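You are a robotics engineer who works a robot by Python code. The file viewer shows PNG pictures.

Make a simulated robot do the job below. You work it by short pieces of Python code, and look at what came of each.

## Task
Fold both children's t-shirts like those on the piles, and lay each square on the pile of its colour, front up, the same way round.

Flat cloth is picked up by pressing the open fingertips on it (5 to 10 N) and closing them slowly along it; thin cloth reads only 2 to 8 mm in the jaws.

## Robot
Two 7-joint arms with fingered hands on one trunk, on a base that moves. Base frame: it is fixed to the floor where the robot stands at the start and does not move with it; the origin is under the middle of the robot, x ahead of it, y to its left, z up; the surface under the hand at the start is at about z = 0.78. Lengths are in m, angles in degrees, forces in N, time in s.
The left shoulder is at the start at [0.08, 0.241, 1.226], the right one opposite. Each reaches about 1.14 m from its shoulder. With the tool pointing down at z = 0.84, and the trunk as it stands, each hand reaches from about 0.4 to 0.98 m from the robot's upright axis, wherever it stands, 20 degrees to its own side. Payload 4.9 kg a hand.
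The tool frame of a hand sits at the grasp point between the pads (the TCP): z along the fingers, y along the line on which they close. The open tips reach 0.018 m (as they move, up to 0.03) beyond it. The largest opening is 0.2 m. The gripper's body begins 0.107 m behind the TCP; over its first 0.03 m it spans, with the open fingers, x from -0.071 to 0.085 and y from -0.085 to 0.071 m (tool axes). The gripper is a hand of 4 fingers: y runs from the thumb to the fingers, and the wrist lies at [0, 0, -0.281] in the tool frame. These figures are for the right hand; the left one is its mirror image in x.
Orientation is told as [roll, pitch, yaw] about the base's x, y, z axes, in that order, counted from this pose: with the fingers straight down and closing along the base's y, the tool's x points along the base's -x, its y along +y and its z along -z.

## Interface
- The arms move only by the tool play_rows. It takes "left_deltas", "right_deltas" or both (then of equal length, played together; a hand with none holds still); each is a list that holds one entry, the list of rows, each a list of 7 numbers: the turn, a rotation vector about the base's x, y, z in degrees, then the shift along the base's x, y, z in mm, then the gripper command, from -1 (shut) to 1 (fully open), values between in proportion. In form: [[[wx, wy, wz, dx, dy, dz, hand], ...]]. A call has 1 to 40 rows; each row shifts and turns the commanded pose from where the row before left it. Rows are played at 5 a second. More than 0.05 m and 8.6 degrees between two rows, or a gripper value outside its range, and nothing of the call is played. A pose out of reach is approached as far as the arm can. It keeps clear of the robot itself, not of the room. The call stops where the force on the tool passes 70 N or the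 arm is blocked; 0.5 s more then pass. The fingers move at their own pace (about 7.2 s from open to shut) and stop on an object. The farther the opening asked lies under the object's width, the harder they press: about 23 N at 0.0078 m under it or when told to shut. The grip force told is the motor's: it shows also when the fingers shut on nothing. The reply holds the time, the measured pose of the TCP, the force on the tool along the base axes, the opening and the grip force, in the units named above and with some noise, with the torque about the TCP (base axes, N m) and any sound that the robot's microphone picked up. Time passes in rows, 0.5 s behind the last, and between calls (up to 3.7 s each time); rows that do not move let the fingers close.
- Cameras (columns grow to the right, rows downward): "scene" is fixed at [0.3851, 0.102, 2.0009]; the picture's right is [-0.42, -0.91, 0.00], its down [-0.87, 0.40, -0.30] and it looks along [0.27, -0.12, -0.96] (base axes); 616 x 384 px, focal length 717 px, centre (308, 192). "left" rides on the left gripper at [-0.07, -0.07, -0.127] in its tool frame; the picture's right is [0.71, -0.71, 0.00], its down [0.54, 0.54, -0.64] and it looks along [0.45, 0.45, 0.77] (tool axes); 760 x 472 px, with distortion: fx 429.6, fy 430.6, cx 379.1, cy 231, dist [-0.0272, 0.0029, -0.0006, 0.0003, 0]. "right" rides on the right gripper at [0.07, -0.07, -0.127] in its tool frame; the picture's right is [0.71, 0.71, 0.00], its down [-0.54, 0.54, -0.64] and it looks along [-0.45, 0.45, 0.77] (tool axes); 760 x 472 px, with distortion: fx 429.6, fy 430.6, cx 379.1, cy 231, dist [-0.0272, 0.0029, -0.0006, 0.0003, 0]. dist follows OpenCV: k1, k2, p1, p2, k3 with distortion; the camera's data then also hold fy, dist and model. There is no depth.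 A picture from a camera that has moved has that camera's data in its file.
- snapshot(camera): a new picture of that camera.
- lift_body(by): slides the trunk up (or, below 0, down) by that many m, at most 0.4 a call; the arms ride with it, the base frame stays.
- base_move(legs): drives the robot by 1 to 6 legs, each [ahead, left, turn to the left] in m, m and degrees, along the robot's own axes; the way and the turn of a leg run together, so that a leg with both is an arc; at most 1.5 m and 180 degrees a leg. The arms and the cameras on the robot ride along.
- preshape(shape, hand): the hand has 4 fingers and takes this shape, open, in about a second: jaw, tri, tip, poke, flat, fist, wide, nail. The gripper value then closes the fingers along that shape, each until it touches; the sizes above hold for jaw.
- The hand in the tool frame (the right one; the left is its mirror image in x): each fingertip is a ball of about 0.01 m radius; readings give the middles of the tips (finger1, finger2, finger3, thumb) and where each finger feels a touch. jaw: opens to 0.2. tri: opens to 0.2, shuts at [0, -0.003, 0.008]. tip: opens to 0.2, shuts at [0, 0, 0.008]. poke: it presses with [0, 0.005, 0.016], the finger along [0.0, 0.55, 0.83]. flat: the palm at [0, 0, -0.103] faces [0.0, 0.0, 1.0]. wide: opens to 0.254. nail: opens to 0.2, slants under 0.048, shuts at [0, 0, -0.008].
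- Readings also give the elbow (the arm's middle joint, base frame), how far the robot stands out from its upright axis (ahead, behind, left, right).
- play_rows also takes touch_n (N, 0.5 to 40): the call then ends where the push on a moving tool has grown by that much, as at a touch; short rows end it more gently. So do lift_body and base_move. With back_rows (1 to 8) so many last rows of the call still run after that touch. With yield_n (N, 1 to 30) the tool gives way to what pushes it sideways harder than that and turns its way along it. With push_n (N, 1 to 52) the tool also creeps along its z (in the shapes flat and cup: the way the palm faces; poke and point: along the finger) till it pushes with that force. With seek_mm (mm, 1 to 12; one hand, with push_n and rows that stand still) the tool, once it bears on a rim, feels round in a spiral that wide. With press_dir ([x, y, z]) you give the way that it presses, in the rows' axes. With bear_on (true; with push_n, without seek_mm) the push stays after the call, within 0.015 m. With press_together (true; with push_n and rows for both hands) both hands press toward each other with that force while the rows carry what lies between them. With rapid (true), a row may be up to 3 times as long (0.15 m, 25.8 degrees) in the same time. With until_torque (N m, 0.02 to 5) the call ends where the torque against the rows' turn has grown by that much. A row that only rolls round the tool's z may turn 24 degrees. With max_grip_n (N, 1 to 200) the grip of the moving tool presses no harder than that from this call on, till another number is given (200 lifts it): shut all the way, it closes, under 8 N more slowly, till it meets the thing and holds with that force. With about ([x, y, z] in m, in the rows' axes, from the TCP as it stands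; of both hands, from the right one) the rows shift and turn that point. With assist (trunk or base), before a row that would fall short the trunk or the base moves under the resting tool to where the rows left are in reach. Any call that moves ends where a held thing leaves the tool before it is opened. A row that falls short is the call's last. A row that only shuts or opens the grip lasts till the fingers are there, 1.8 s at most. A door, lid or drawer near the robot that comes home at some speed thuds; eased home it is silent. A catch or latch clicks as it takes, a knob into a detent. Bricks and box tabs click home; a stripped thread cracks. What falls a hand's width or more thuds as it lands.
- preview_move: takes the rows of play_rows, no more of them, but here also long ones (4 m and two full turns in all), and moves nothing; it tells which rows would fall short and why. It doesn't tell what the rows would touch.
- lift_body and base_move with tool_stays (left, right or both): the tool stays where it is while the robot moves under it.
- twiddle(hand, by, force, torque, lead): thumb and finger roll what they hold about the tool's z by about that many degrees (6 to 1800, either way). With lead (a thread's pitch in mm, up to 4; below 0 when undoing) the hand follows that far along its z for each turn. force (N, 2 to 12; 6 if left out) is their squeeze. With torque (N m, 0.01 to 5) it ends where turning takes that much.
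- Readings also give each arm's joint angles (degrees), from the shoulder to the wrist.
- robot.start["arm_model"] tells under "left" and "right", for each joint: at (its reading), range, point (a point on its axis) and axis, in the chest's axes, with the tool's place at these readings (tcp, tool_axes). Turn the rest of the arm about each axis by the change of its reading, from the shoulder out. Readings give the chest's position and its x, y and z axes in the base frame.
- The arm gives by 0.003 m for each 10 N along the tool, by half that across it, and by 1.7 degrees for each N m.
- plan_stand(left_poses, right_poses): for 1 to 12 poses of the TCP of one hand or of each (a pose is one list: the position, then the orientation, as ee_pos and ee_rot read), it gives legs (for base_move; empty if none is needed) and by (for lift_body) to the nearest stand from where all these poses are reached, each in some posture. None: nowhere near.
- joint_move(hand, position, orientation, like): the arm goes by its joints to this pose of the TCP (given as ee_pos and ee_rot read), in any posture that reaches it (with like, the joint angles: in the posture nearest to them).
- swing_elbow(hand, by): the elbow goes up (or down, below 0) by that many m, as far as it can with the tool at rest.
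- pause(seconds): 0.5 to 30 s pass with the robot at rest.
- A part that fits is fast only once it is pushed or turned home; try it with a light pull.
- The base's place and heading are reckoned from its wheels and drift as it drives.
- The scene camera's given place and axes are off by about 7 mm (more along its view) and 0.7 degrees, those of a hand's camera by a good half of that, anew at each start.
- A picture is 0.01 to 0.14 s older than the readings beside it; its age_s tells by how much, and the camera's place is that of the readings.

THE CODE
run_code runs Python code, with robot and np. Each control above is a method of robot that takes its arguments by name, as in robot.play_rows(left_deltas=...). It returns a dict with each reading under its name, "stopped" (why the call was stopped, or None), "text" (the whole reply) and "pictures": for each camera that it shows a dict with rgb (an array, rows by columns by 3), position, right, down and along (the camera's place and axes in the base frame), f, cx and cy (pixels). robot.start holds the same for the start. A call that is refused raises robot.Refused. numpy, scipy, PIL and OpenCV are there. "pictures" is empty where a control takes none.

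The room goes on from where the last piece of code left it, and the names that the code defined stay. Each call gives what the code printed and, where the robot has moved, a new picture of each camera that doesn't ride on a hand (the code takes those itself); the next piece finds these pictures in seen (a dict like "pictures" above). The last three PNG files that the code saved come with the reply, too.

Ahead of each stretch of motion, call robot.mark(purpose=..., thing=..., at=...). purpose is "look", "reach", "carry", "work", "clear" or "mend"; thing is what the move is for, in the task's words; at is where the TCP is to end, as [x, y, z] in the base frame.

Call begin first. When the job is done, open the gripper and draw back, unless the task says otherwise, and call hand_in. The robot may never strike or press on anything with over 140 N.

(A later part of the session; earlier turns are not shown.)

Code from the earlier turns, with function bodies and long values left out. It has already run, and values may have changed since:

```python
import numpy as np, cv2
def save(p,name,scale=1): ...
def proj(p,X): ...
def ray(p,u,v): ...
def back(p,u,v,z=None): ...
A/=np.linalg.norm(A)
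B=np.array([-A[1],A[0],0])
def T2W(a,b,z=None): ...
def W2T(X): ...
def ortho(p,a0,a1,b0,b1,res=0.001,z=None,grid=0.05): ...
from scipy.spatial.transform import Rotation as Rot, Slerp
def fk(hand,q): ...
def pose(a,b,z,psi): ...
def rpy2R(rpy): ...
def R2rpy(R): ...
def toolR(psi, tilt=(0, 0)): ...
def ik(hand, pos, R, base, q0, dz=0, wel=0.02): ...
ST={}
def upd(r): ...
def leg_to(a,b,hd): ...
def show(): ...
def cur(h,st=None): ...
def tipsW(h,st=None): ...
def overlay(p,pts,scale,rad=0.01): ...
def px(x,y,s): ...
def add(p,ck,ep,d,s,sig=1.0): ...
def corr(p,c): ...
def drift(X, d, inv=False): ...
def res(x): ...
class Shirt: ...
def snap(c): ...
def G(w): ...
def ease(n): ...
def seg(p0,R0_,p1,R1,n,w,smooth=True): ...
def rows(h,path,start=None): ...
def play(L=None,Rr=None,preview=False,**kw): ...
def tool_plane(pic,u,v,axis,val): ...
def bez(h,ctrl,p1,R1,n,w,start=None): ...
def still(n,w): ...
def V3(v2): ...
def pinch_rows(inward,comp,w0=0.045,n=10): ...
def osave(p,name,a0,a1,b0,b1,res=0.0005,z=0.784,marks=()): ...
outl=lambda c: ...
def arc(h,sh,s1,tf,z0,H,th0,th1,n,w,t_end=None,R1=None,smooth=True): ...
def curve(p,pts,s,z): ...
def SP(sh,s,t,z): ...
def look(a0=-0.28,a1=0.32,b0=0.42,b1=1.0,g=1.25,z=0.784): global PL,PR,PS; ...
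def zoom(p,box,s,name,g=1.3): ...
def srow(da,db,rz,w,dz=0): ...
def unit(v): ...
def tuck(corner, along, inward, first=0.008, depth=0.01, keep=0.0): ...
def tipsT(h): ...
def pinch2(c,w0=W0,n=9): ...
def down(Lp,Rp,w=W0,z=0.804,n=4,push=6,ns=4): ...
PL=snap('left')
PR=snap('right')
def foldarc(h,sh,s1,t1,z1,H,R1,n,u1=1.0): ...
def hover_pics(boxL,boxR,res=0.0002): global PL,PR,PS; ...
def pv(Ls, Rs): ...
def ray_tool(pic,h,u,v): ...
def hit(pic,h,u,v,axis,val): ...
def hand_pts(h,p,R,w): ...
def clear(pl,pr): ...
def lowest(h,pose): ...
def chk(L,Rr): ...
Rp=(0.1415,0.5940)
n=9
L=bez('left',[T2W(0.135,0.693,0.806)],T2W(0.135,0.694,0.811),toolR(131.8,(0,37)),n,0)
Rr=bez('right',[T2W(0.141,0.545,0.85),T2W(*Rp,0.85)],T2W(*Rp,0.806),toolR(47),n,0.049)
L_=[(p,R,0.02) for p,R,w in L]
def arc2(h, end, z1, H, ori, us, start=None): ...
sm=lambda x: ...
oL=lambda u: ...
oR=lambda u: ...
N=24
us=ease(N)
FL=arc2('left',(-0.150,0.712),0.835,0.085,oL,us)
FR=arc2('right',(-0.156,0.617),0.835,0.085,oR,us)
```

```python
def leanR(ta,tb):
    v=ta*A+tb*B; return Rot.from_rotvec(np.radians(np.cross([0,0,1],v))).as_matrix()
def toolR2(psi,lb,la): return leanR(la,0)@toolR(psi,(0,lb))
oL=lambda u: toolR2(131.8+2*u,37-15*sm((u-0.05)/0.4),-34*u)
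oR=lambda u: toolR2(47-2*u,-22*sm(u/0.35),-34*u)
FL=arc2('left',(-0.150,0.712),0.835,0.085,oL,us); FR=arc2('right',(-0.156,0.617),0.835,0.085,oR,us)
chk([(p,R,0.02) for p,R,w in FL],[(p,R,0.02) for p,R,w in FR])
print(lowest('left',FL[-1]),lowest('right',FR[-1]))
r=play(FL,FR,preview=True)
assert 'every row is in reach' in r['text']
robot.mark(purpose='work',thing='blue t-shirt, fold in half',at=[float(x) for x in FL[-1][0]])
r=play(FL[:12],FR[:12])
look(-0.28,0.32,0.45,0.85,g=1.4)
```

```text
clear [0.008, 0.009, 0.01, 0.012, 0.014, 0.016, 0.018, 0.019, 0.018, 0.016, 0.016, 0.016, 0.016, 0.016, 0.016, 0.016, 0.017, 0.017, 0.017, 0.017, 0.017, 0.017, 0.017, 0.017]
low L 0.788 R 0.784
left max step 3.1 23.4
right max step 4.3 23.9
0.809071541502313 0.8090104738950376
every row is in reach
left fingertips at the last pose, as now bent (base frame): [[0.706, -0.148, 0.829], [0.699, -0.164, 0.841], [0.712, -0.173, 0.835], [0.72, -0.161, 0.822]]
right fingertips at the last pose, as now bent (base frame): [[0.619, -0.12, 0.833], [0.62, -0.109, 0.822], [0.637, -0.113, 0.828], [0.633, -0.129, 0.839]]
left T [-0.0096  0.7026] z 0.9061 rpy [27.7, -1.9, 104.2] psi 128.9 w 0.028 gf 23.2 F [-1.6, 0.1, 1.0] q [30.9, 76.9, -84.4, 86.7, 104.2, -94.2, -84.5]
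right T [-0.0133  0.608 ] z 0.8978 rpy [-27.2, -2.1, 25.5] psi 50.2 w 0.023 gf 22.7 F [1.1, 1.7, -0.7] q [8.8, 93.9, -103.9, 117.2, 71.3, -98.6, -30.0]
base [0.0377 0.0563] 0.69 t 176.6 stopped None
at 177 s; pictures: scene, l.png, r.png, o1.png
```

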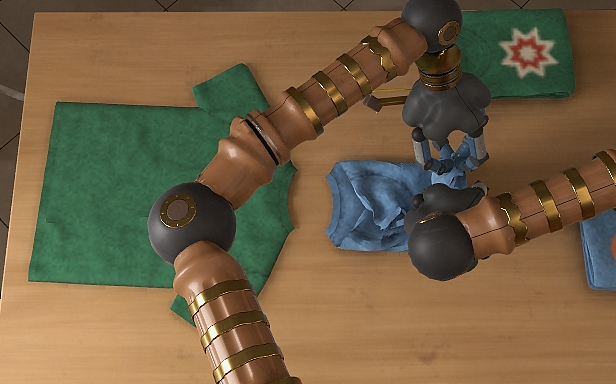

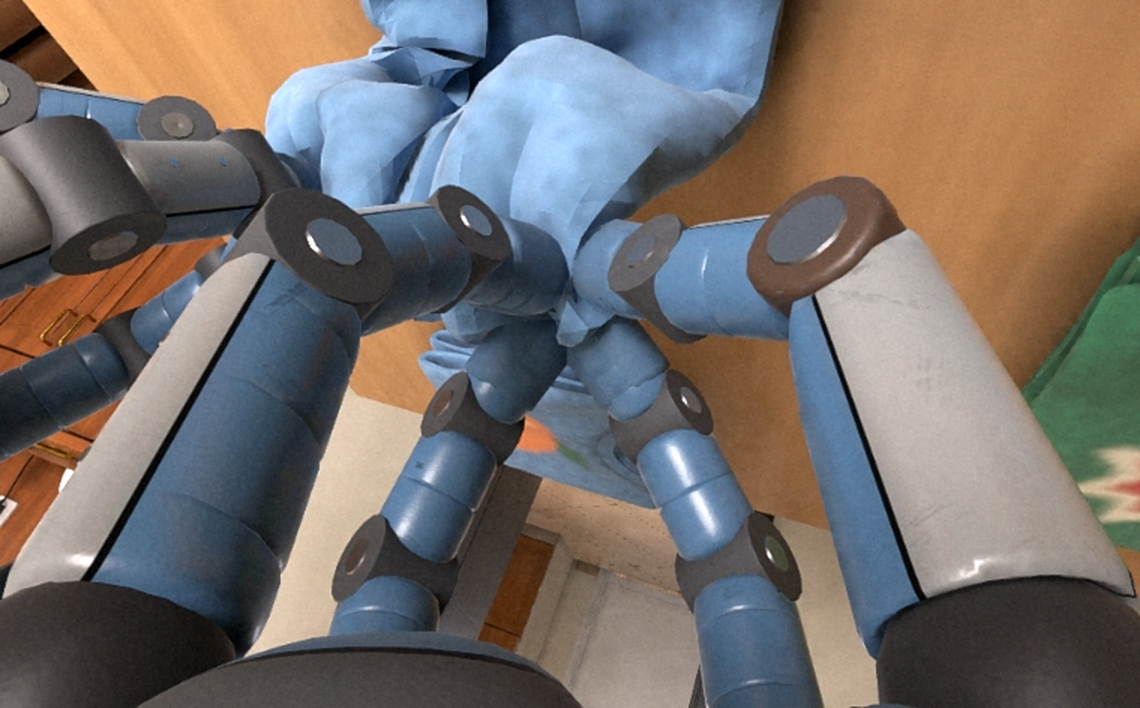

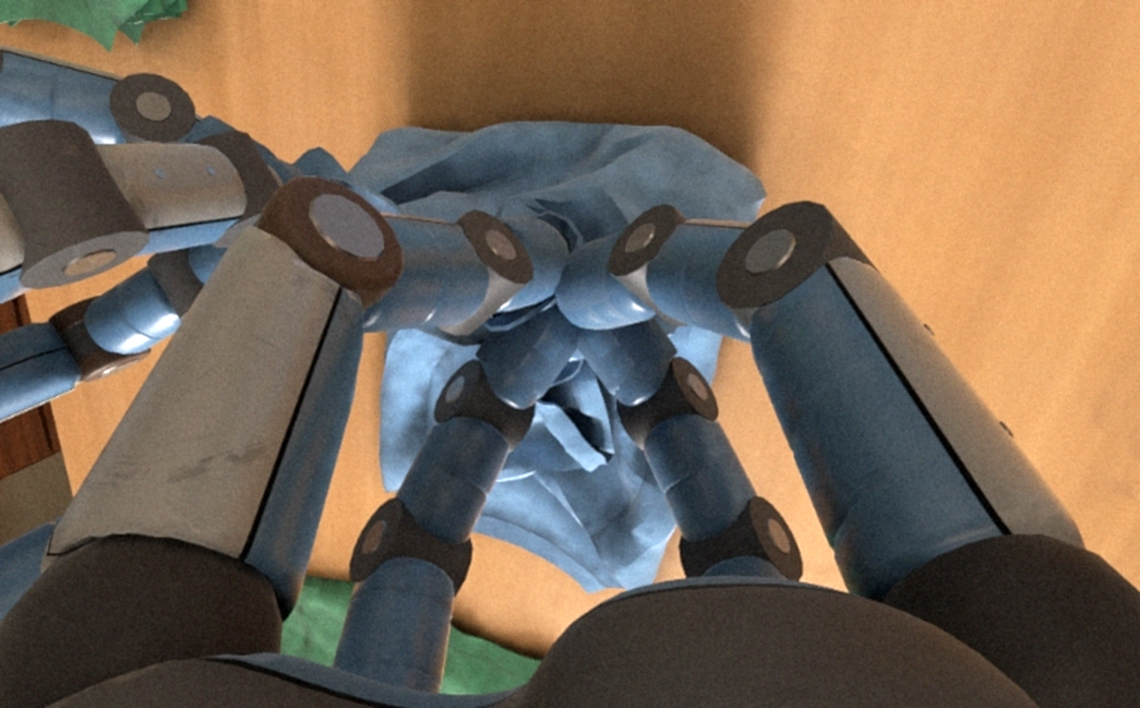

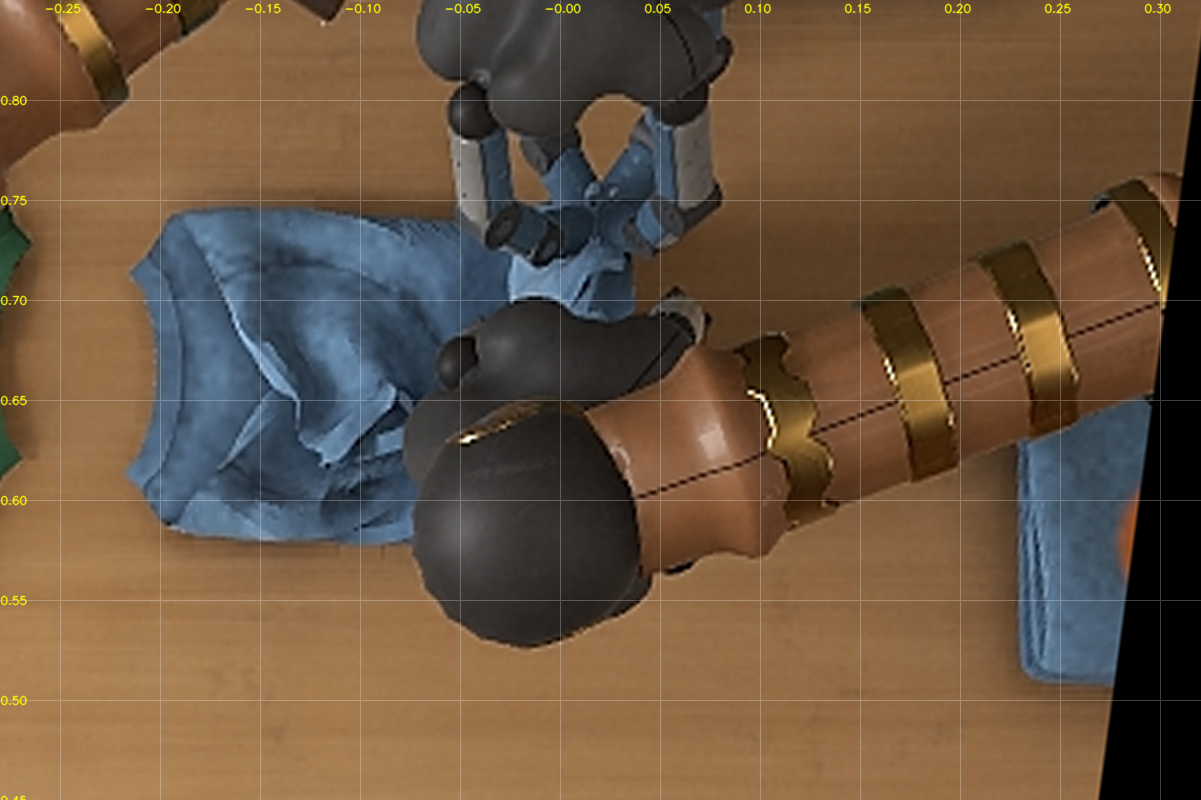

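```python
def tail(h,ctrl,end,z1,ori,n):
    p0,_=cur(h); P=np.array([p0]+ctrl+[T2W(*end,z1)]); from math import comb
    k=len(P)-1
    return [(sum(comb(k,i)*t**i*(1-t)**(k-i)*P[i] for i in range(k+1)),ori(t),0) for t in ease(n)]
for la in (-40,-46):
    L=tail('left',[T2W(-0.075,0.707,0.905),T2W(-0.125,0.711,0.875)],(-0.140,0.712),0.840,lambda t:toolR2(132.8+t,22,-17+(la+17)*t),11)
    Rr=tail('right',[T2W(-0.080,0.612,0.90),T2W(-0.13,0.616,0.875)],(-0.146,0.617),0.840,lambda t:toolR2(46-t,-22,-17+(la+17)*t),11)
    chk([(p,R,0.02) for p,R,w in L],[(p,R,0.02) for p,R,w in Rr])
    r=play(L,Rr,preview=True)
```

```text
clear [0.016, 0.016, 0.016, 0.016, 0.017, 0.017, 0.017, 0.017, 0.017, 0.017, 0.017]
low L 0.811 R 0.81
left max step 2.6 18.1
right max step 2.6 18.0
every row is in reach
left fingertips at the last pose, as now bent (base frame): [[0.7, -0.16, 0.833], [0.695, -0.174, 0.847], [0.707, -0.183, 0.842], [0.714, -0.172, 0.827]]
right fingertips at the last pose, as now bent (base frame): [[0.615, -0.13, 0.841], [0.615, -0.122, 0.829], [0.632, -0.124, 0.835], [0.629, -0.14, 0.847]]
clear [0.016, 0.016, 0.016, 0.016, 0.017, 0.017, 0.017, 0.017, 0.017, 0.017, 0.017]
low L 0.809 R 0.808
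left max step 3.2 18.1
right max step 3.2 18.0
every row is in reach
left fingertips at the last pose, as now bent (base frame): [[0.7, -0.161, 0.832], [0.695, -0.173, 0.847], [0.707, -0.183, 0.843], [0.714, -0.174, 0.826]]
right fingertips at the last pose, as now bent (base frame): [[0.615, -0.129, 0.842], [0.615, -0.123, 0.829], [0.632, -0.124, 0.834], [0.629, -0.139, 0.848]]
at 181 s; pictures: scene
```

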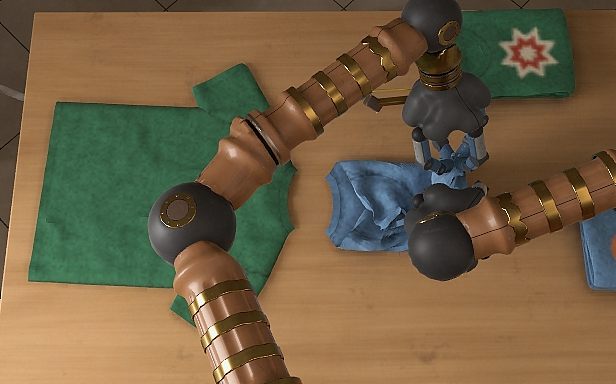

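```python
r=play(L,Rr)
look(-0.32,0.28,0.45,0.85,g=1.4)
```

```text
left T [-0.1379  0.7121] z 0.8397 rpy [46.9, 19.8, 108.7] psi 133.4 w 0.0277 gf 22.9 F [-1.3, 2.6, 1.1] q [48.5, 61.4, -80.5, 78.5, 110.1, -93.7, -116.2]
right T [-0.1452  0.617 ] z 0.8403 rpy [-47.4, 18.5, 21.6] psi 46.3 w 0.023 gf 23.3 F [0.9, 2.3, -0.9] q [-28.4, 91.9, -122.9, 73.0, 85.2, -106.6, -43.9]
base [0.0377 0.0563] 0.69 t 185.5 stopped None
at 186 s; pictures: scene, l.png, r.png, o1.png
```

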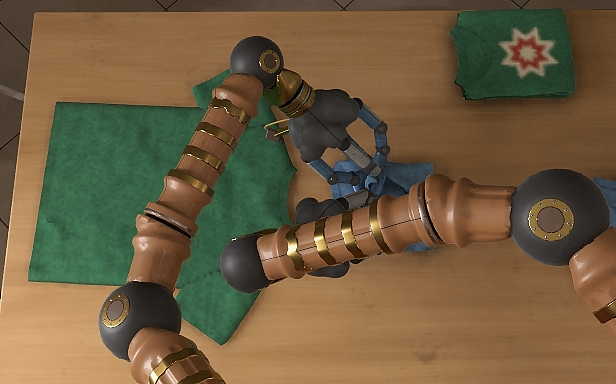

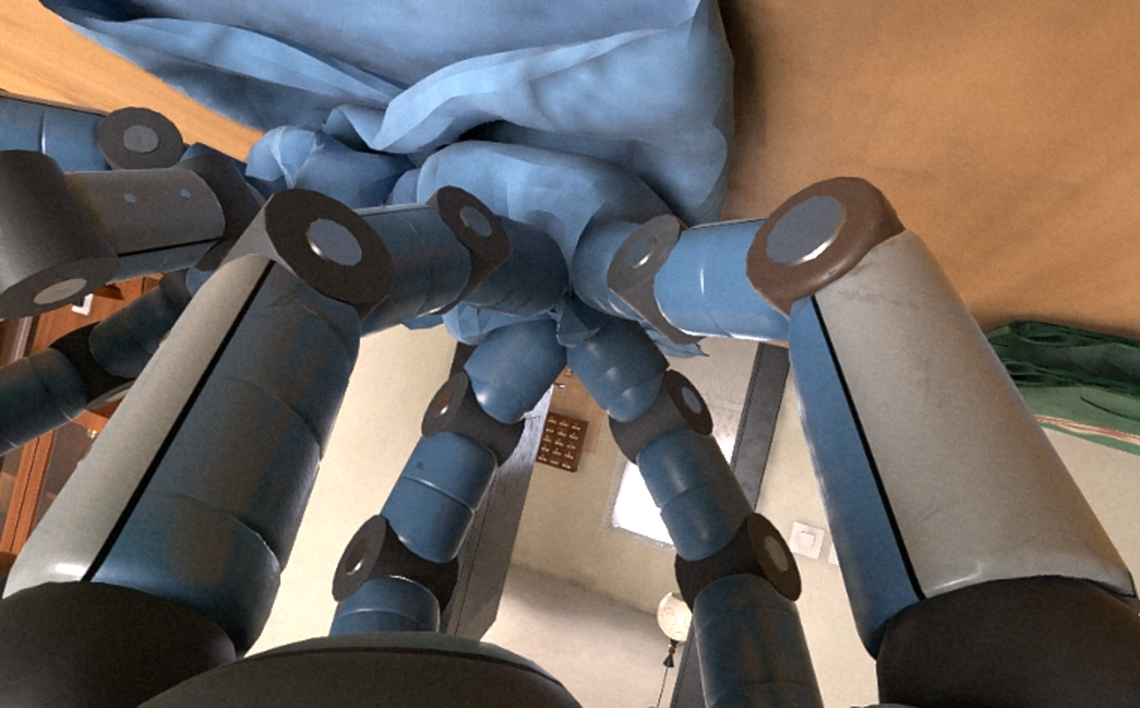

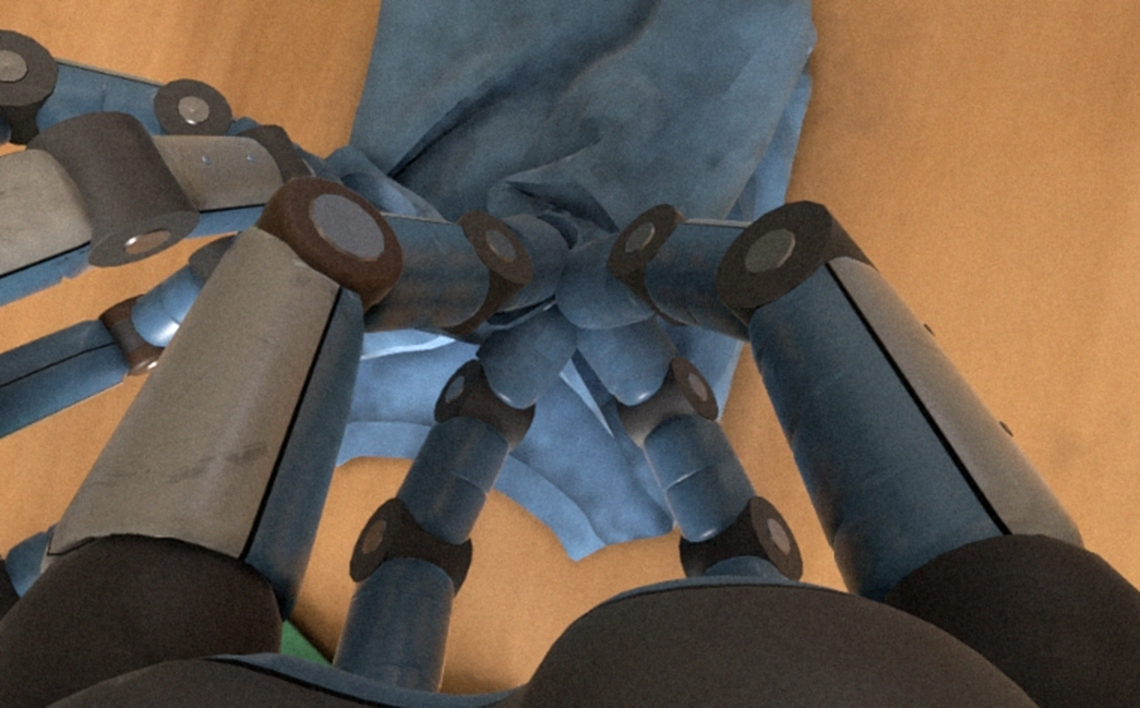

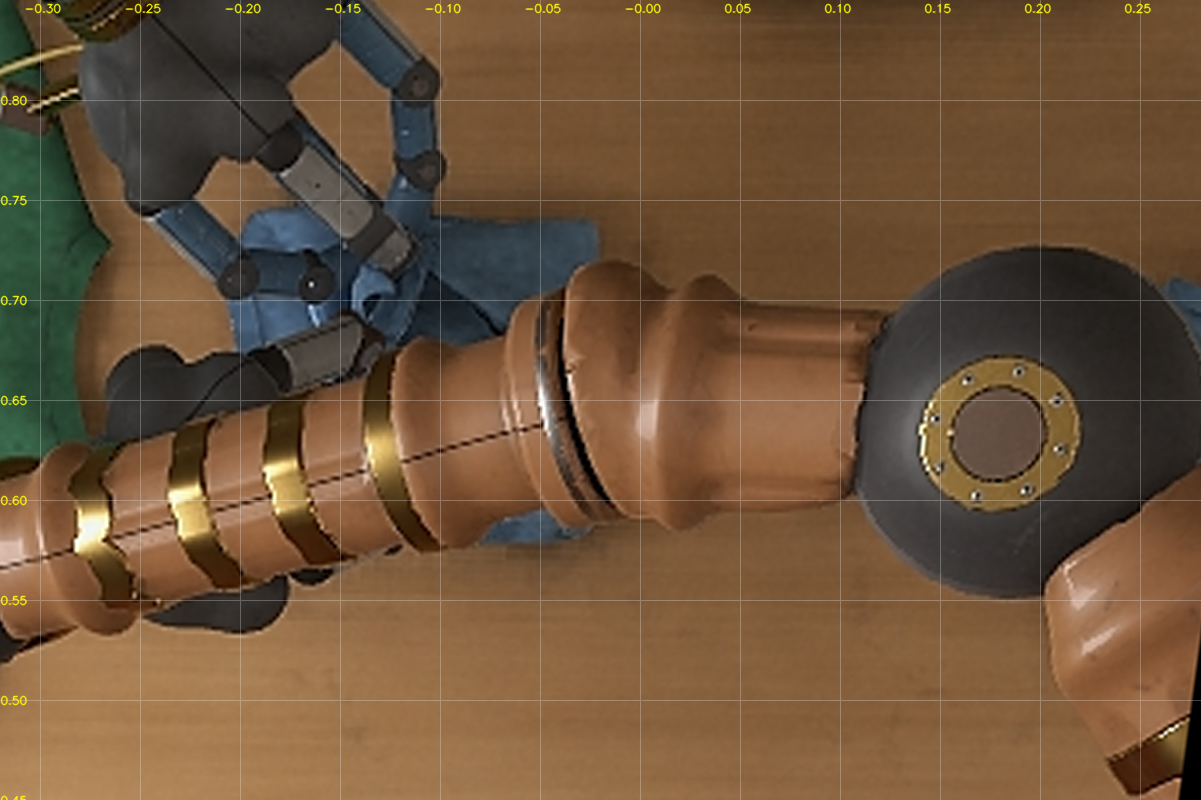

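```python
from scipy.interpolate import PchipInterpolator
def keys(h,ks,ori=toolR2):
    # ks: (row, a,b,z,psi,lb,la,w); first key must be the present pose at row 0
    ks=np.array(ks,float); f=PchipInterpolator(ks[:,0],ks[:,1:],axis=0)
    return [(T2W(*v[:3]),ori(*v[3:6]),v[6]) for v in f(np.arange(1,int(ks[-1,0])+1))]
L=keys('left',[(0,-0.138,0.712,0.840,133.8,22,-46,0.035),(5,-0.146,0.720,0.840,134,22,-32,0.046),(9,-0.180,0.727,0.836,134,20,-16,0.046),(12,-0.212,0.732,0.836,134,18,-8,0.046),(16,-0.215,0.740,0.895,134,12,0,0.046)])
Rr=keys('right',[(0,-0.145,0.617,0.840,45,-22,-46,0.035),(5,-0.152,0.609,0.840,45,-22,-32,0.046),(9,-0.184,0.602,0.836,45,-20,-16,0.046),(12,-0.215,0.597,0.836,45,-18,-8,0.046),(16,-0.218,0.588,0.895,45,-12,0,0.046)])
chk(L,Rr); print([round(lowest('left',x),3) for x in L])
r=play(L,Rr,preview=True)
assert 'every row is in reach' in r['text']
robot.mark(purpose='clear',thing='blue t-shirt, hem',at=[float(x) for x in L[-1][0]])
r=play(L,Rr)
look(-0.32,0.28,0.45,0.85,g=1.4)
```

```text
clear [0.013, 0.015, 0.017, 0.02, 0.023, 0.026, 0.028, 0.03, 0.032, 0.035, 0.036, 0.038, 0.04, 0.041, 0.042, 0.043]
low L 0.803 R 0.803
left max step 4.3 22.4
right max step 4.3 22.4
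[np.float64(0.803), np.float64(0.803), np.float64(0.804), np.float64(0.804), np.float64(0.804), np.float64(0.804), np.float64(0.804), np.float64(0.804), np.float64(0.805), np.float64(0.806), np.float64(0.807), np.float64(0.808), np.float64(0.814), np.float64(0.828), np.float64(0.849), np.float64(0.872)]
every row is in reach
left fingertips at the last pose, as now bent (base frame): [[0.759, -0.099, 0.894], [0.751, -0.118, 0.895], [0.766, -0.125, 0.891], [0.776, -0.108, 0.889]]
right fingertips at the last pose, as now bent (base frame): [[0.619, -0.052, 0.893], [0.621, -0.038, 0.889], [0.637, -0.044, 0.893], [0.631, -0.063, 0.892]]
left T [-0.2146  0.7402] z 0.8955 rpy [8.6, -8.4, 108.3] psi 133.0 w 0.0448 gf 0.1 F [-2.1, -1.0, -1.0] q [44.1, 82.9, -89.7, 91.5, 91.4, -98.5, -89.0]
right T [-0.2168  0.5887] z 0.8945 rpy [-8.4, -8.2, 21.1] psi 45.8 w 0.0448 gf 0.1 F [1.5, 1.3, 0.1] q [-6.6, 96.3, -103.7, 97.4, 82.8, -78.8, -29.3]
base [0.0377 0.0563] 0.69 t 190.3 stopped None
at 190 s; pictures: scene, l.png, r.png, o1.png
```

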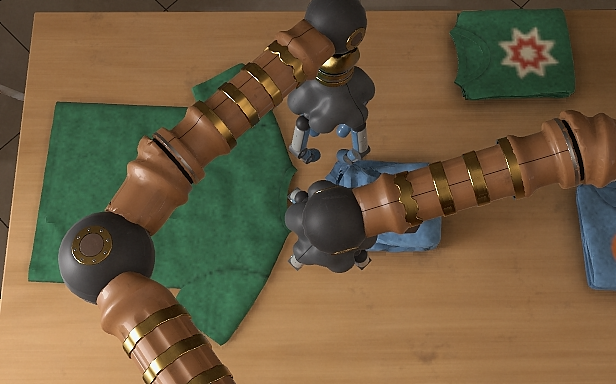

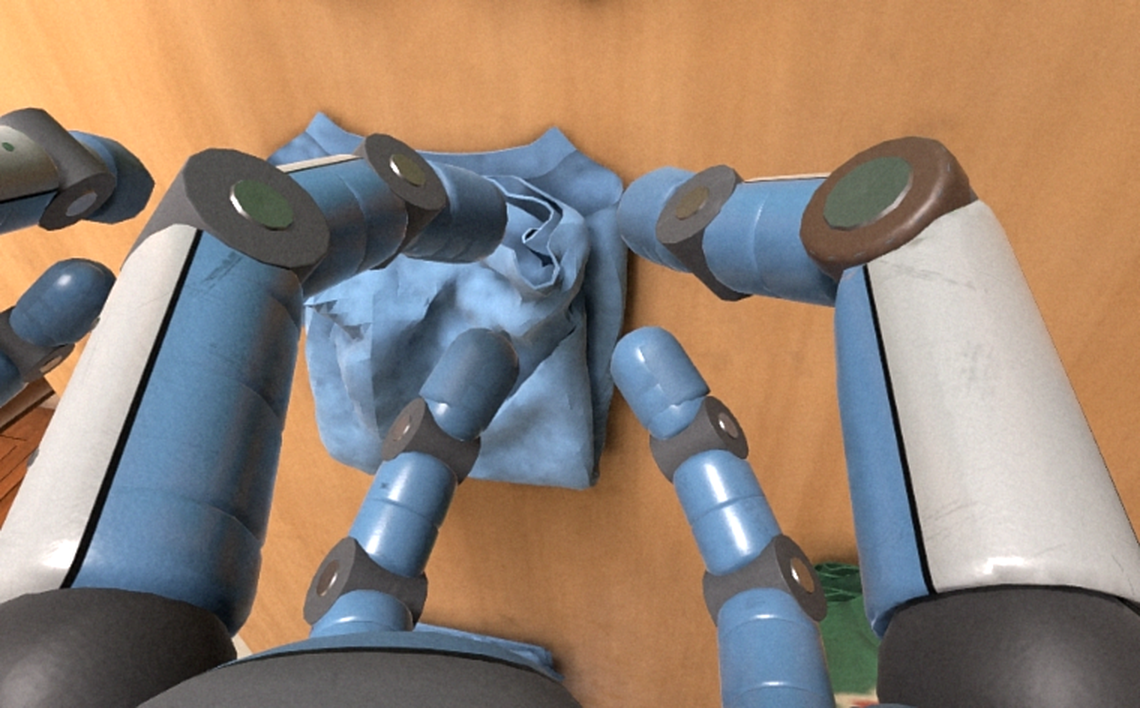

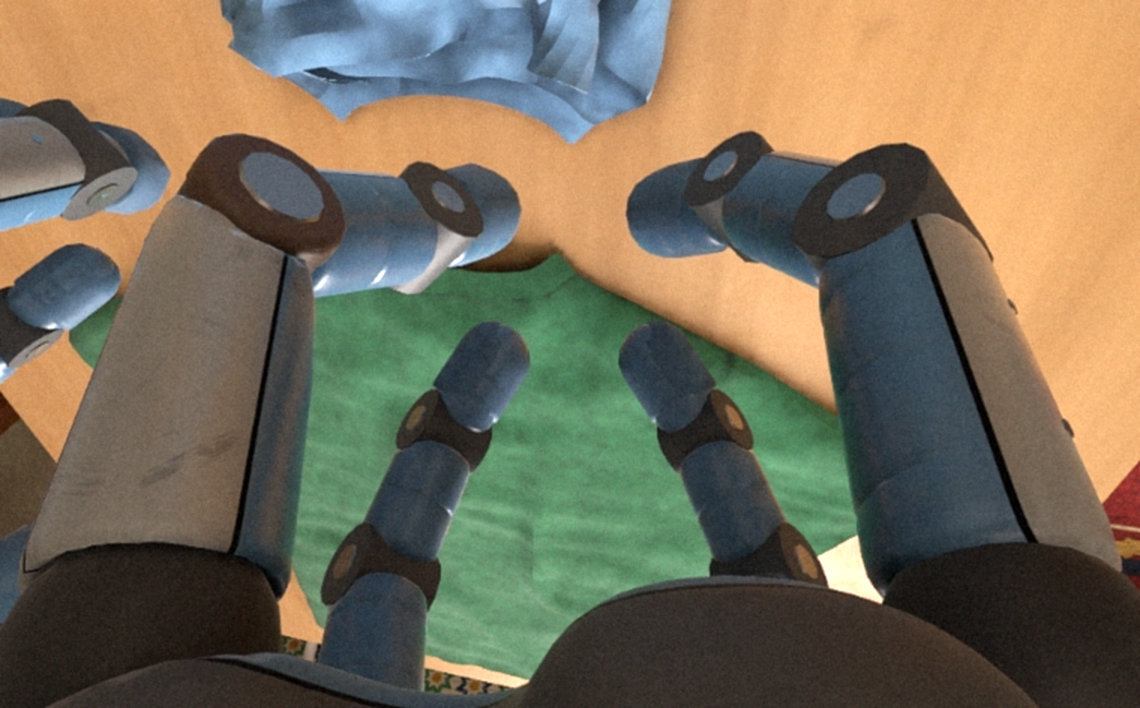

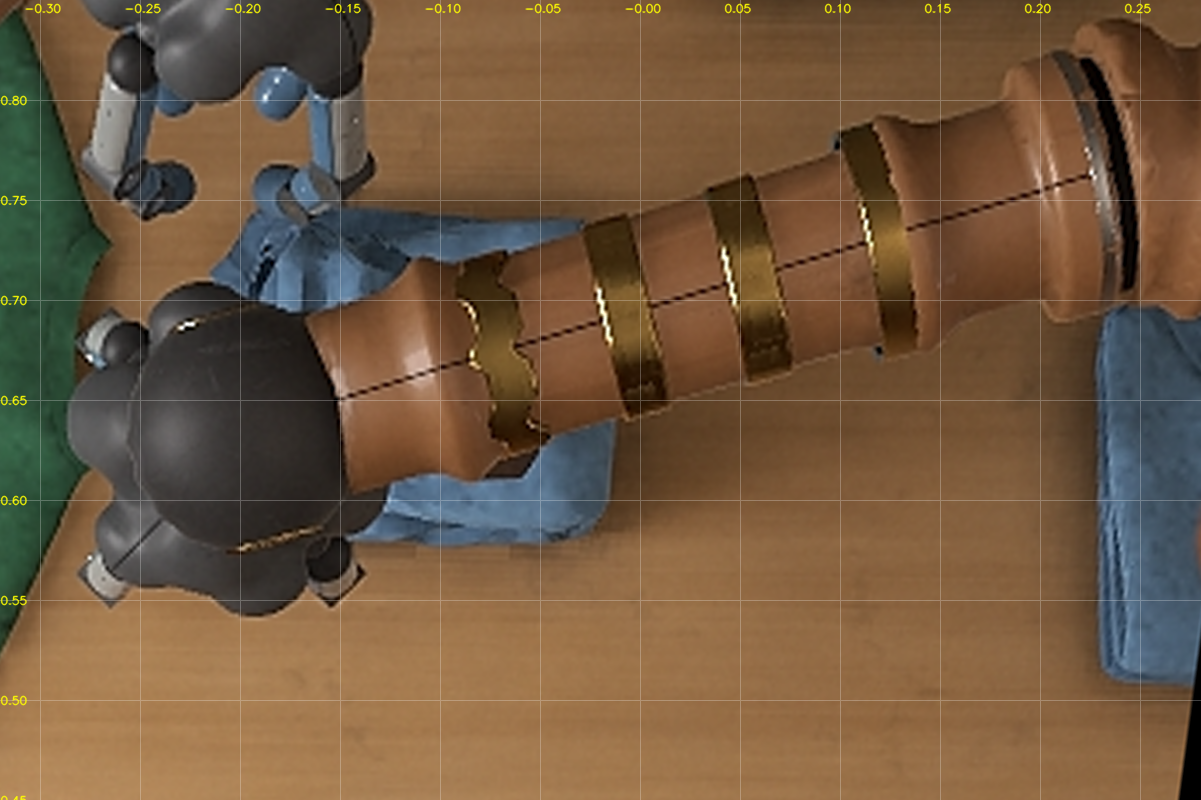

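```python
q=dict(PL); q['rgb']=np.clip(PL['rgb']*1.4,0,255); osave(q,'l.png',-0.25,0.03,0.54,0.79,0.00025,z=0.797)
zoom(PL,(170,50,450,340),4,'l2.png',1.4)
zoom(PR,(120,0,480,120),3,'r.png',1.4)
```

```text
at 190 s; pictures: l.png, l2.png, r.png
```

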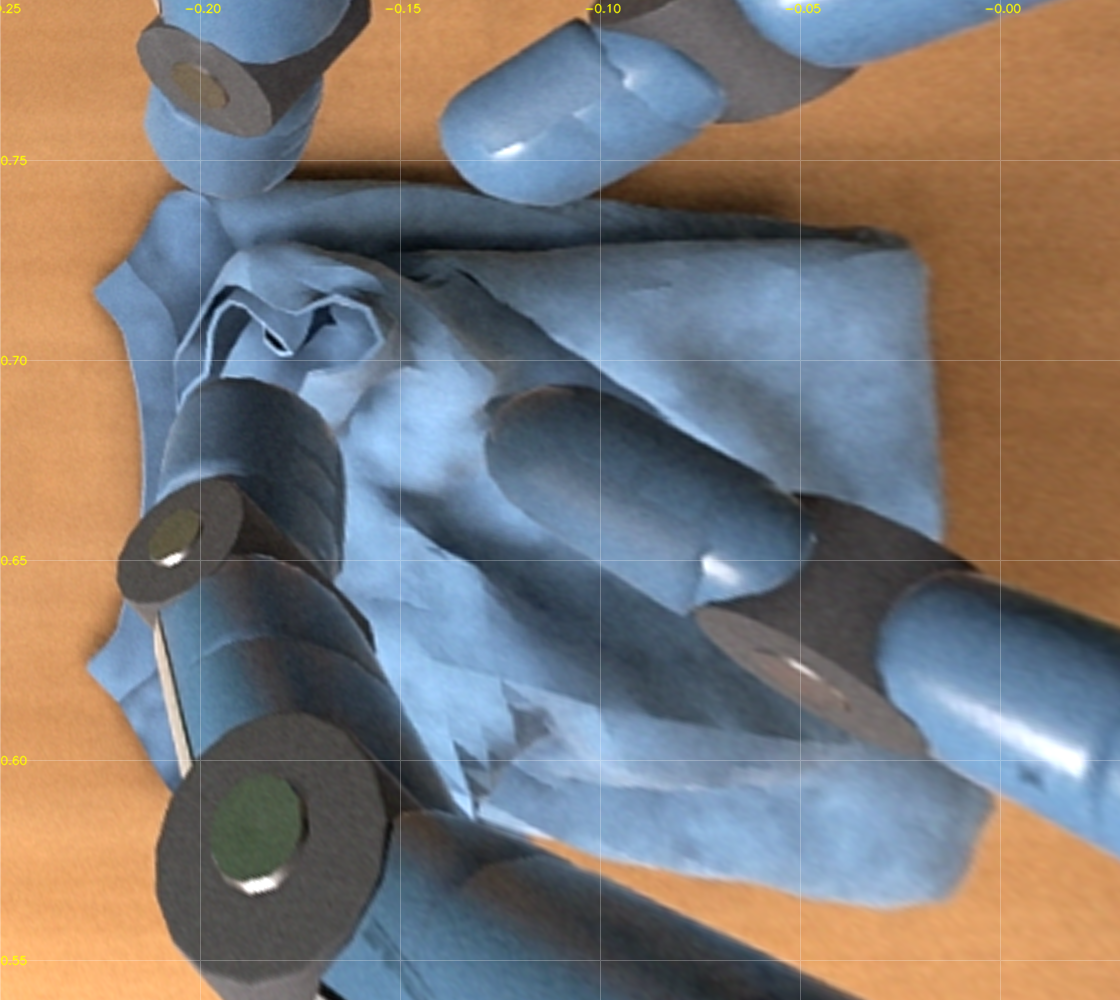

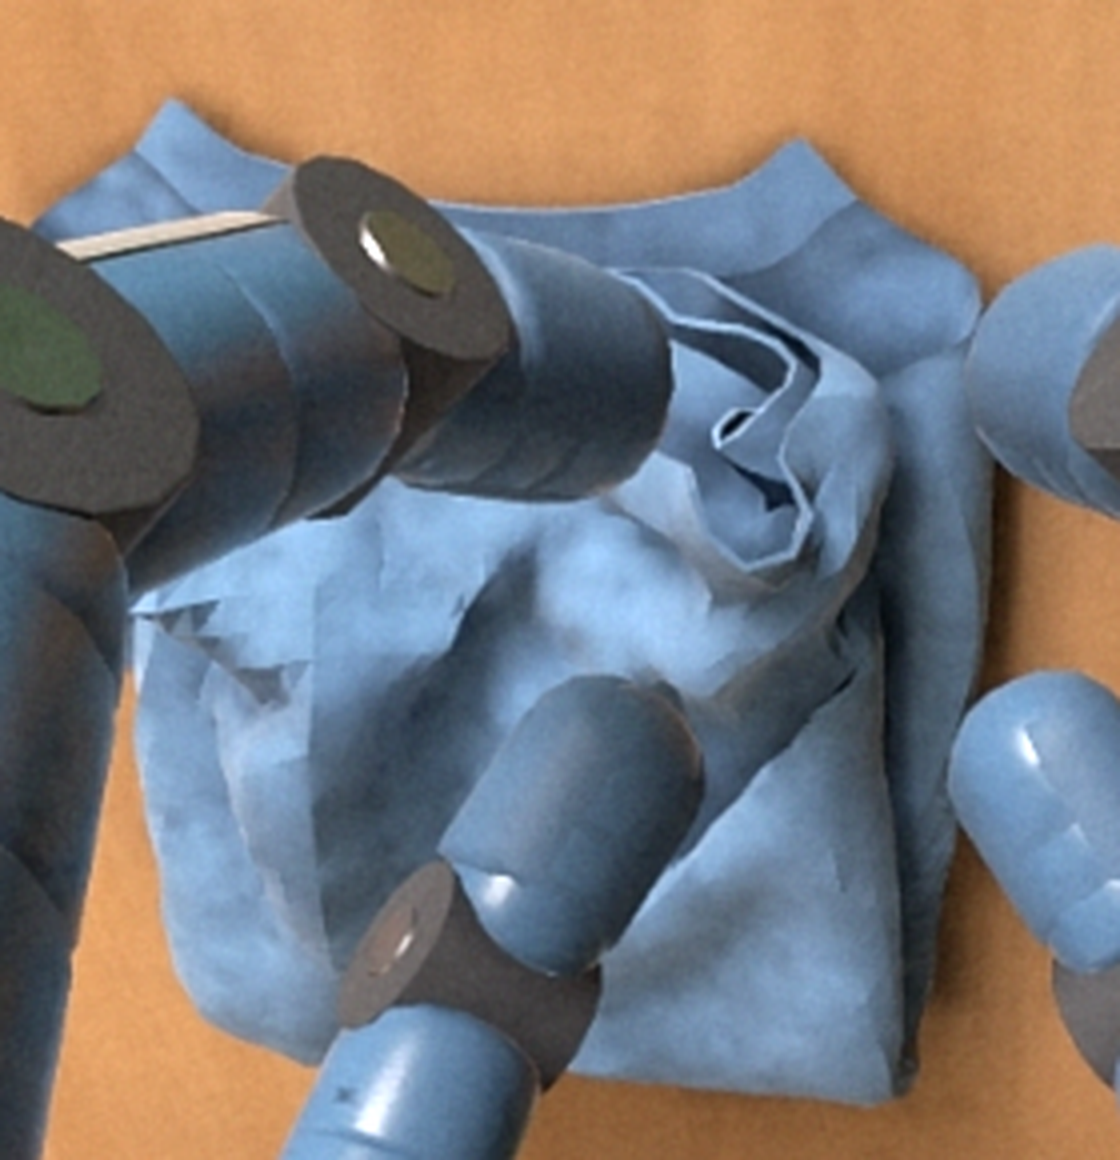

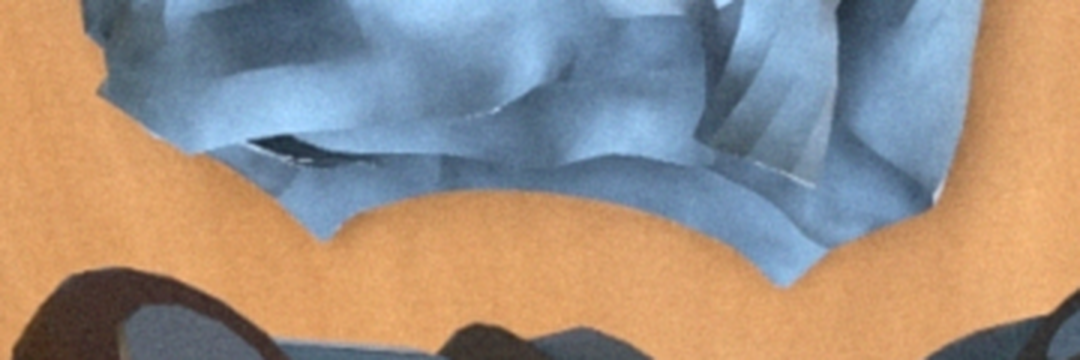

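```python
RZ=lambda d: Rot.from_euler('z',d,degrees=True).as_matrix()
def pair(mid,z,yaw,la,sep=0.092,lb=22,pl=135,pr=45,w=0):
    # both hands about a midpoint; yaw 0: left hand on the +b side
    e=np.array([-np.sin(np.radians(yaw)),np.cos(np.radians(yaw))])
    return (T2W(*(np.array(mid)+e*sep/2),z),RZ(yaw)@toolR2(pl,lb,la),w),(T2W(*(np.array(mid)-e*sep/2),z),RZ(yaw)@toolR2(pr,-lb,la),w)
ks=[((-0.05,0.66),0.85,0,0),((-0.1,0.66),1.0,0,-15),((0.1,0.70),1.03,45,-15),((0.306,0.72),1.01,90,-15),((0.306,0.62),0.94,90,-30),((0.306,0.55),0.86,90,-45),((0.306,0.48),0.85,90,-10)]
P=[pair(*k) for k in ks]
r=play([p[0] for p in P],[p[1] for p in P],preview=True)
for base in [(0.038,0.056,0.7),(0.2,0.03,0),(0.3,0.0,0)]:
    print(base)
    qL=np.array(ST['left_joint angles']);qR=np.array(ST['right_joint angles'])
    for l,rr in P[3:]:
        qL,e1,el=ik('left',l[0],l[1],base,qL); qR,e2,er=ik('right',rr[0],rr[1],base,qR)
        print(qL.round(0),round(e1,3),el.round(2),qR.round(0),round(e2,3),er.round(2))
```

```text
right hand would fall short: row 4, 5, 6 (row 4: joint 7 at its end (1 is at the shoulder); short by 0.036 m and 7.0 degrees; another posture of the arm reaches the last pose; with assist the robot looks for a place from which the rows are in reach)
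left fingertips at the last pose, as now bent (base frame): [[0.296, -0.449, 0.847], [0.338, -0.467, 0.855], [0.358, -0.43, 0.837], [0.317, -0.41, 0.83]]
right fingertips at the last pose, as now bent (base frame): [[0.304, -0.546, 0.838], [0.263, -0.528, 0.83], [0.279, -0.488, 0.847], [0.32, -0.507, 0.856]]
(0.038, 0.056, 0.7)
[  6.  74. -69.  96.  64. -88.  34.] 0.0 [-0.23  0.57  1.12] [  74.   90.  -85.  120.   90.  -69. -172.] 0.027 [0.68 0.31 1.23]
[  8.  67. -82. 118.  40. -90.  48.] 0.0 [-0.24  0.55  1.05] [  83.  117. -117.  136.   77.  -16. -172.] 0.0 [0.66 0.23 1.42]
[   7.   63. -101.  125.   12.  -94.   59.] 0.0 [-0.22  0.53  1.01] [ 105.   87. -124.  144.   35.  -27. -172.] 0.0 [0.71 0.06 1.18]
[  8.  56. -85. 122.  47. -93.  56.] 0.0 [-0.23  0.51  0.97] [  73.  124. -139.  141.   82.  -10. -172.] 0.004 [0.62 0.29 1.45]
(0.2, 0.03, 0)
[ 25.  72. -69. 107.  69. -90.  26.] 0.0 [-0.2   0.52  1.09] [  57.   88.  -84.  114.   91.  -70. -171.] 0.0 [0.78 0.39 1.22]
[ 33.  63. -84. 131.  43. -89.  37.] 0.0 [-0.23  0.47  1.02] [  70.   76.  -94.  139.   59.  -66. -160.] 0.0 [0.82 0.3  1.12]
[  38.   58. -110.  140.    8.  -87.   45.] 0.0 [-0.25  0.43  0.97] [  85.   67. -120.  147.   20.  -55. -159.] 0.01 [0.83 0.18 1.04]
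[ 36.  54. -93. 136.  51. -92.  45.] 0.0 [-0.23  0.43  0.96] [  75.   76. -107.  144.   67.  -67. -155.] 0.0 [0.84 0.27 1.11]
(0.3, 0.0, 0)
[ 36.  73. -70. 107.  75. -87.  17.] 0.0 [-0.18  0.46  1.1 ] [  44.   91.  -86.  108.   89.  -66. -163.] 0.0 [0.81 0.43 1.24]
[ 48.  63. -84. 132.  49. -84.  25.] 0.0 [-0.22  0.38  1.02] [  53.   80.  -94.  133.   54.  -67. -146.] 0.0 [0.86 0.38 1.15]
[  60.   56. -112.  143.   13.  -76.   30.] 0.0 [-0.24  0.3   0.96] [  62.   66. -116.  144.   13.  -69. -142.] 0.0 [0.87 0.3  1.03]
[ 53.  58. -95. 138.  57. -88.  34.] 0.0 [-0.23  0.34  0.98] [  57.   70. -101.  139.   62.  -74. -144.] 0.0 [0.86 0.34 1.07]
at 190 s; pictures: scene
```

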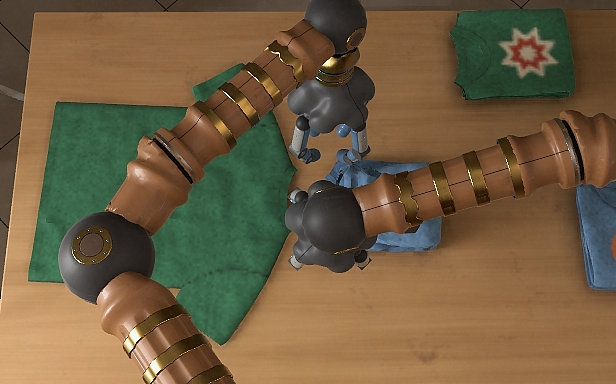

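```python
P=[pair(*k,pr=-45) for k in ks]
pre=[(*cur('left'),0.046),(T2W(-0.043,0.603,0.80),toolR(-45),0.046)]
r=play([pre[0],pre[0]]+[p[0] for p in P],[pre[1],(T2W(-0.05,0.61,0.812),toolR(-45,(0,-37)),0)]+[p[1] for p in P],preview=True)
for base in [(0.038,0.056,0.7)]:
    qL=np.array(ST['left_joint angles']);qR=np.array(ST['right_joint angles'])
    for l,rr in P:
        qL,e1,el=ik('left',l[0],l[1],base,qL); qR,e2,er=ik('right',rr[0],rr[1],base,qR)
        print(qL.round(0),round(e1,3),el.round(2),qR.round(0),round(e2,3),er.round(2),round(clear(l,rr),3),round(lowest('right',rr),3))
```

```text
every row is in reach
left fingertips at the last pose, as now bent (base frame): [[0.296, -0.449, 0.847], [0.338, -0.467, 0.855], [0.358, -0.43, 0.837], [0.317, -0.41, 0.83]]
right fingertips at the last pose, as now bent (base frame): [[0.264, -0.528, 0.831], [0.278, -0.488, 0.847], [0.319, -0.507, 0.855], [0.304, -0.547, 0.838]]
[  25.   79.  -91.   82.   97. -100.  -77.] 0.0 [-0.37  0.55  1.13] [ 18.  78. -98. 121.  54. -94.  58.] 0.0 [0.36 0.57 1.13] 0.018 0.828
[  37.   87.  -82.   88.  113. -100.  -84.] 0.0 [-0.45  0.52  1.2 ] [   2.  102.  -96.  109.   82. -100.   58.] 0.0 [0.24 0.58 1.31] 0.018 0.976
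[ 29.  89. -81.  94. 105. -78. -29.] 0.0 [-0.4   0.54  1.22] [ 49. 101. -87. 133.  74. -77.  -4.] 0.0 [0.56 0.47 1.32] 0.018 1.006
[  9.  89. -84.  96.  76. -73.  39.] 0.0 [-0.25  0.58  1.22] [ 73.  81. -79. 113.  95. -78. -99.] 0.0 [0.68 0.31 1.17] 0.018 0.986
[  9.  83. -93. 118.  48. -79.  61.] 0.0 [-0.25  0.58  1.16] [  94.   70.  -90.  136.   75.  -67. -101.] 0.0 [0.69 0.16 1.08] 0.018 0.914
[   3.   77. -109.  125.   20.  -90.   74.] 0.0 [-0.2   0.57  1.1 ] [ 107.   84. -123.  144.   39.  -29.  -88.] 0.0 [0.7  0.05 1.16] 0.018 0.832
[  8.  70. -94. 122.  53. -81.  66.] 0.0 [-0.24  0.56  1.06] [  95.   95. -114.  141.   85.  -48.  -95.] 0.0 [0.71 0.15 1.26] 0.018 0.827
at 190 s; pictures: scene
```

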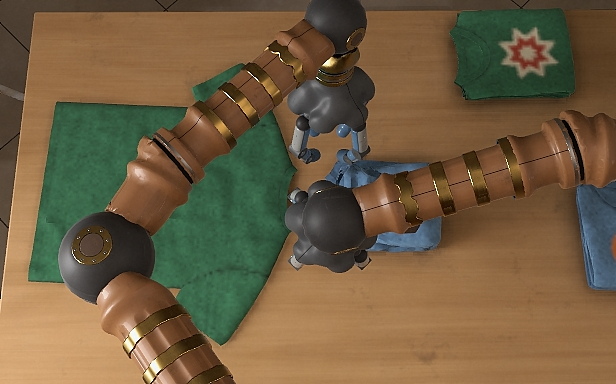

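```python
Rp=(-0.043,0.604)
n=16
Rr=bez('right',[T2W(-0.12,0.585,0.90),T2W(*Rp,0.885)],T2W(*Rp,0.828),toolR(-45),n,0.047)
L=seg(*cur('left'),T2W(-0.195,0.742,0.895),toolR(134,(0,12)),n,0.016)
chk(L,Rr)
r=play(L,Rr,preview=True)
assert 'every row is in reach' in r['text']
robot.mark(purpose='reach',thing='blue t-shirt, near corner of the fold edge',at=[float(x) for x in T2W(*Rp,0.805)])
r=play(L,Rr)
look(-0.32,0.28,0.45,0.85,g=1.4)
q=dict(PR); q['rgb']=np.clip(PR['rgb']*1.5,0,255); osave(q,'r.png',-0.14,0.04,0.53,0.69,0.0002,z=0.793,marks=tipsT('right'))
```

```text
clear [0.048, 0.046, 0.049, 0.035, 0.027, 0.03, 0.043, 0.061, 0.067, 0.06, 0.057, 0.058, 0.061, 0.063, 0.065, 0.065]
low L 0.874 R 0.81
left max step 0.0 1.5
right max step 8.3 17.6
every row is in reach
left fingertips at the last pose, as now bent (base frame): [[0.744, -0.1, 0.892], [0.724, -0.142, 0.892], [0.764, -0.161, 0.882], [0.785, -0.12, 0.883]]
right fingertips at the last pose, as now bent (base frame): [[0.556, -0.182, 0.82], [0.598, -0.201, 0.82], [0.578, -0.242, 0.82], [0.536, -0.224, 0.82]]
left T [-0.1952  0.742 ] z 0.8953 rpy [8.6, -8.5, 108.7] psi 133.4 w 0.0143 gf 0.1 F [-2.2, 3.1, -0.1] q [42.3, 82.7, -89.9, 90.9, 91.5, -98.1, -87.3]
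right T [-0.0429  0.6038] z 0.8281 rpy [0.0, 0.1, -70.0] psi -45.3 w 0.0459 gf 0.1 F [2.9, 1.6, 2.1] q [15.8, 89.3, -105.3, 107.9, 84.3, -75.8, 48.9]
base [0.0377 0.0563] 0.69 t 194.3 stopped None
at 194 s; pictures: scene, l.png, o1.png, r.png
```

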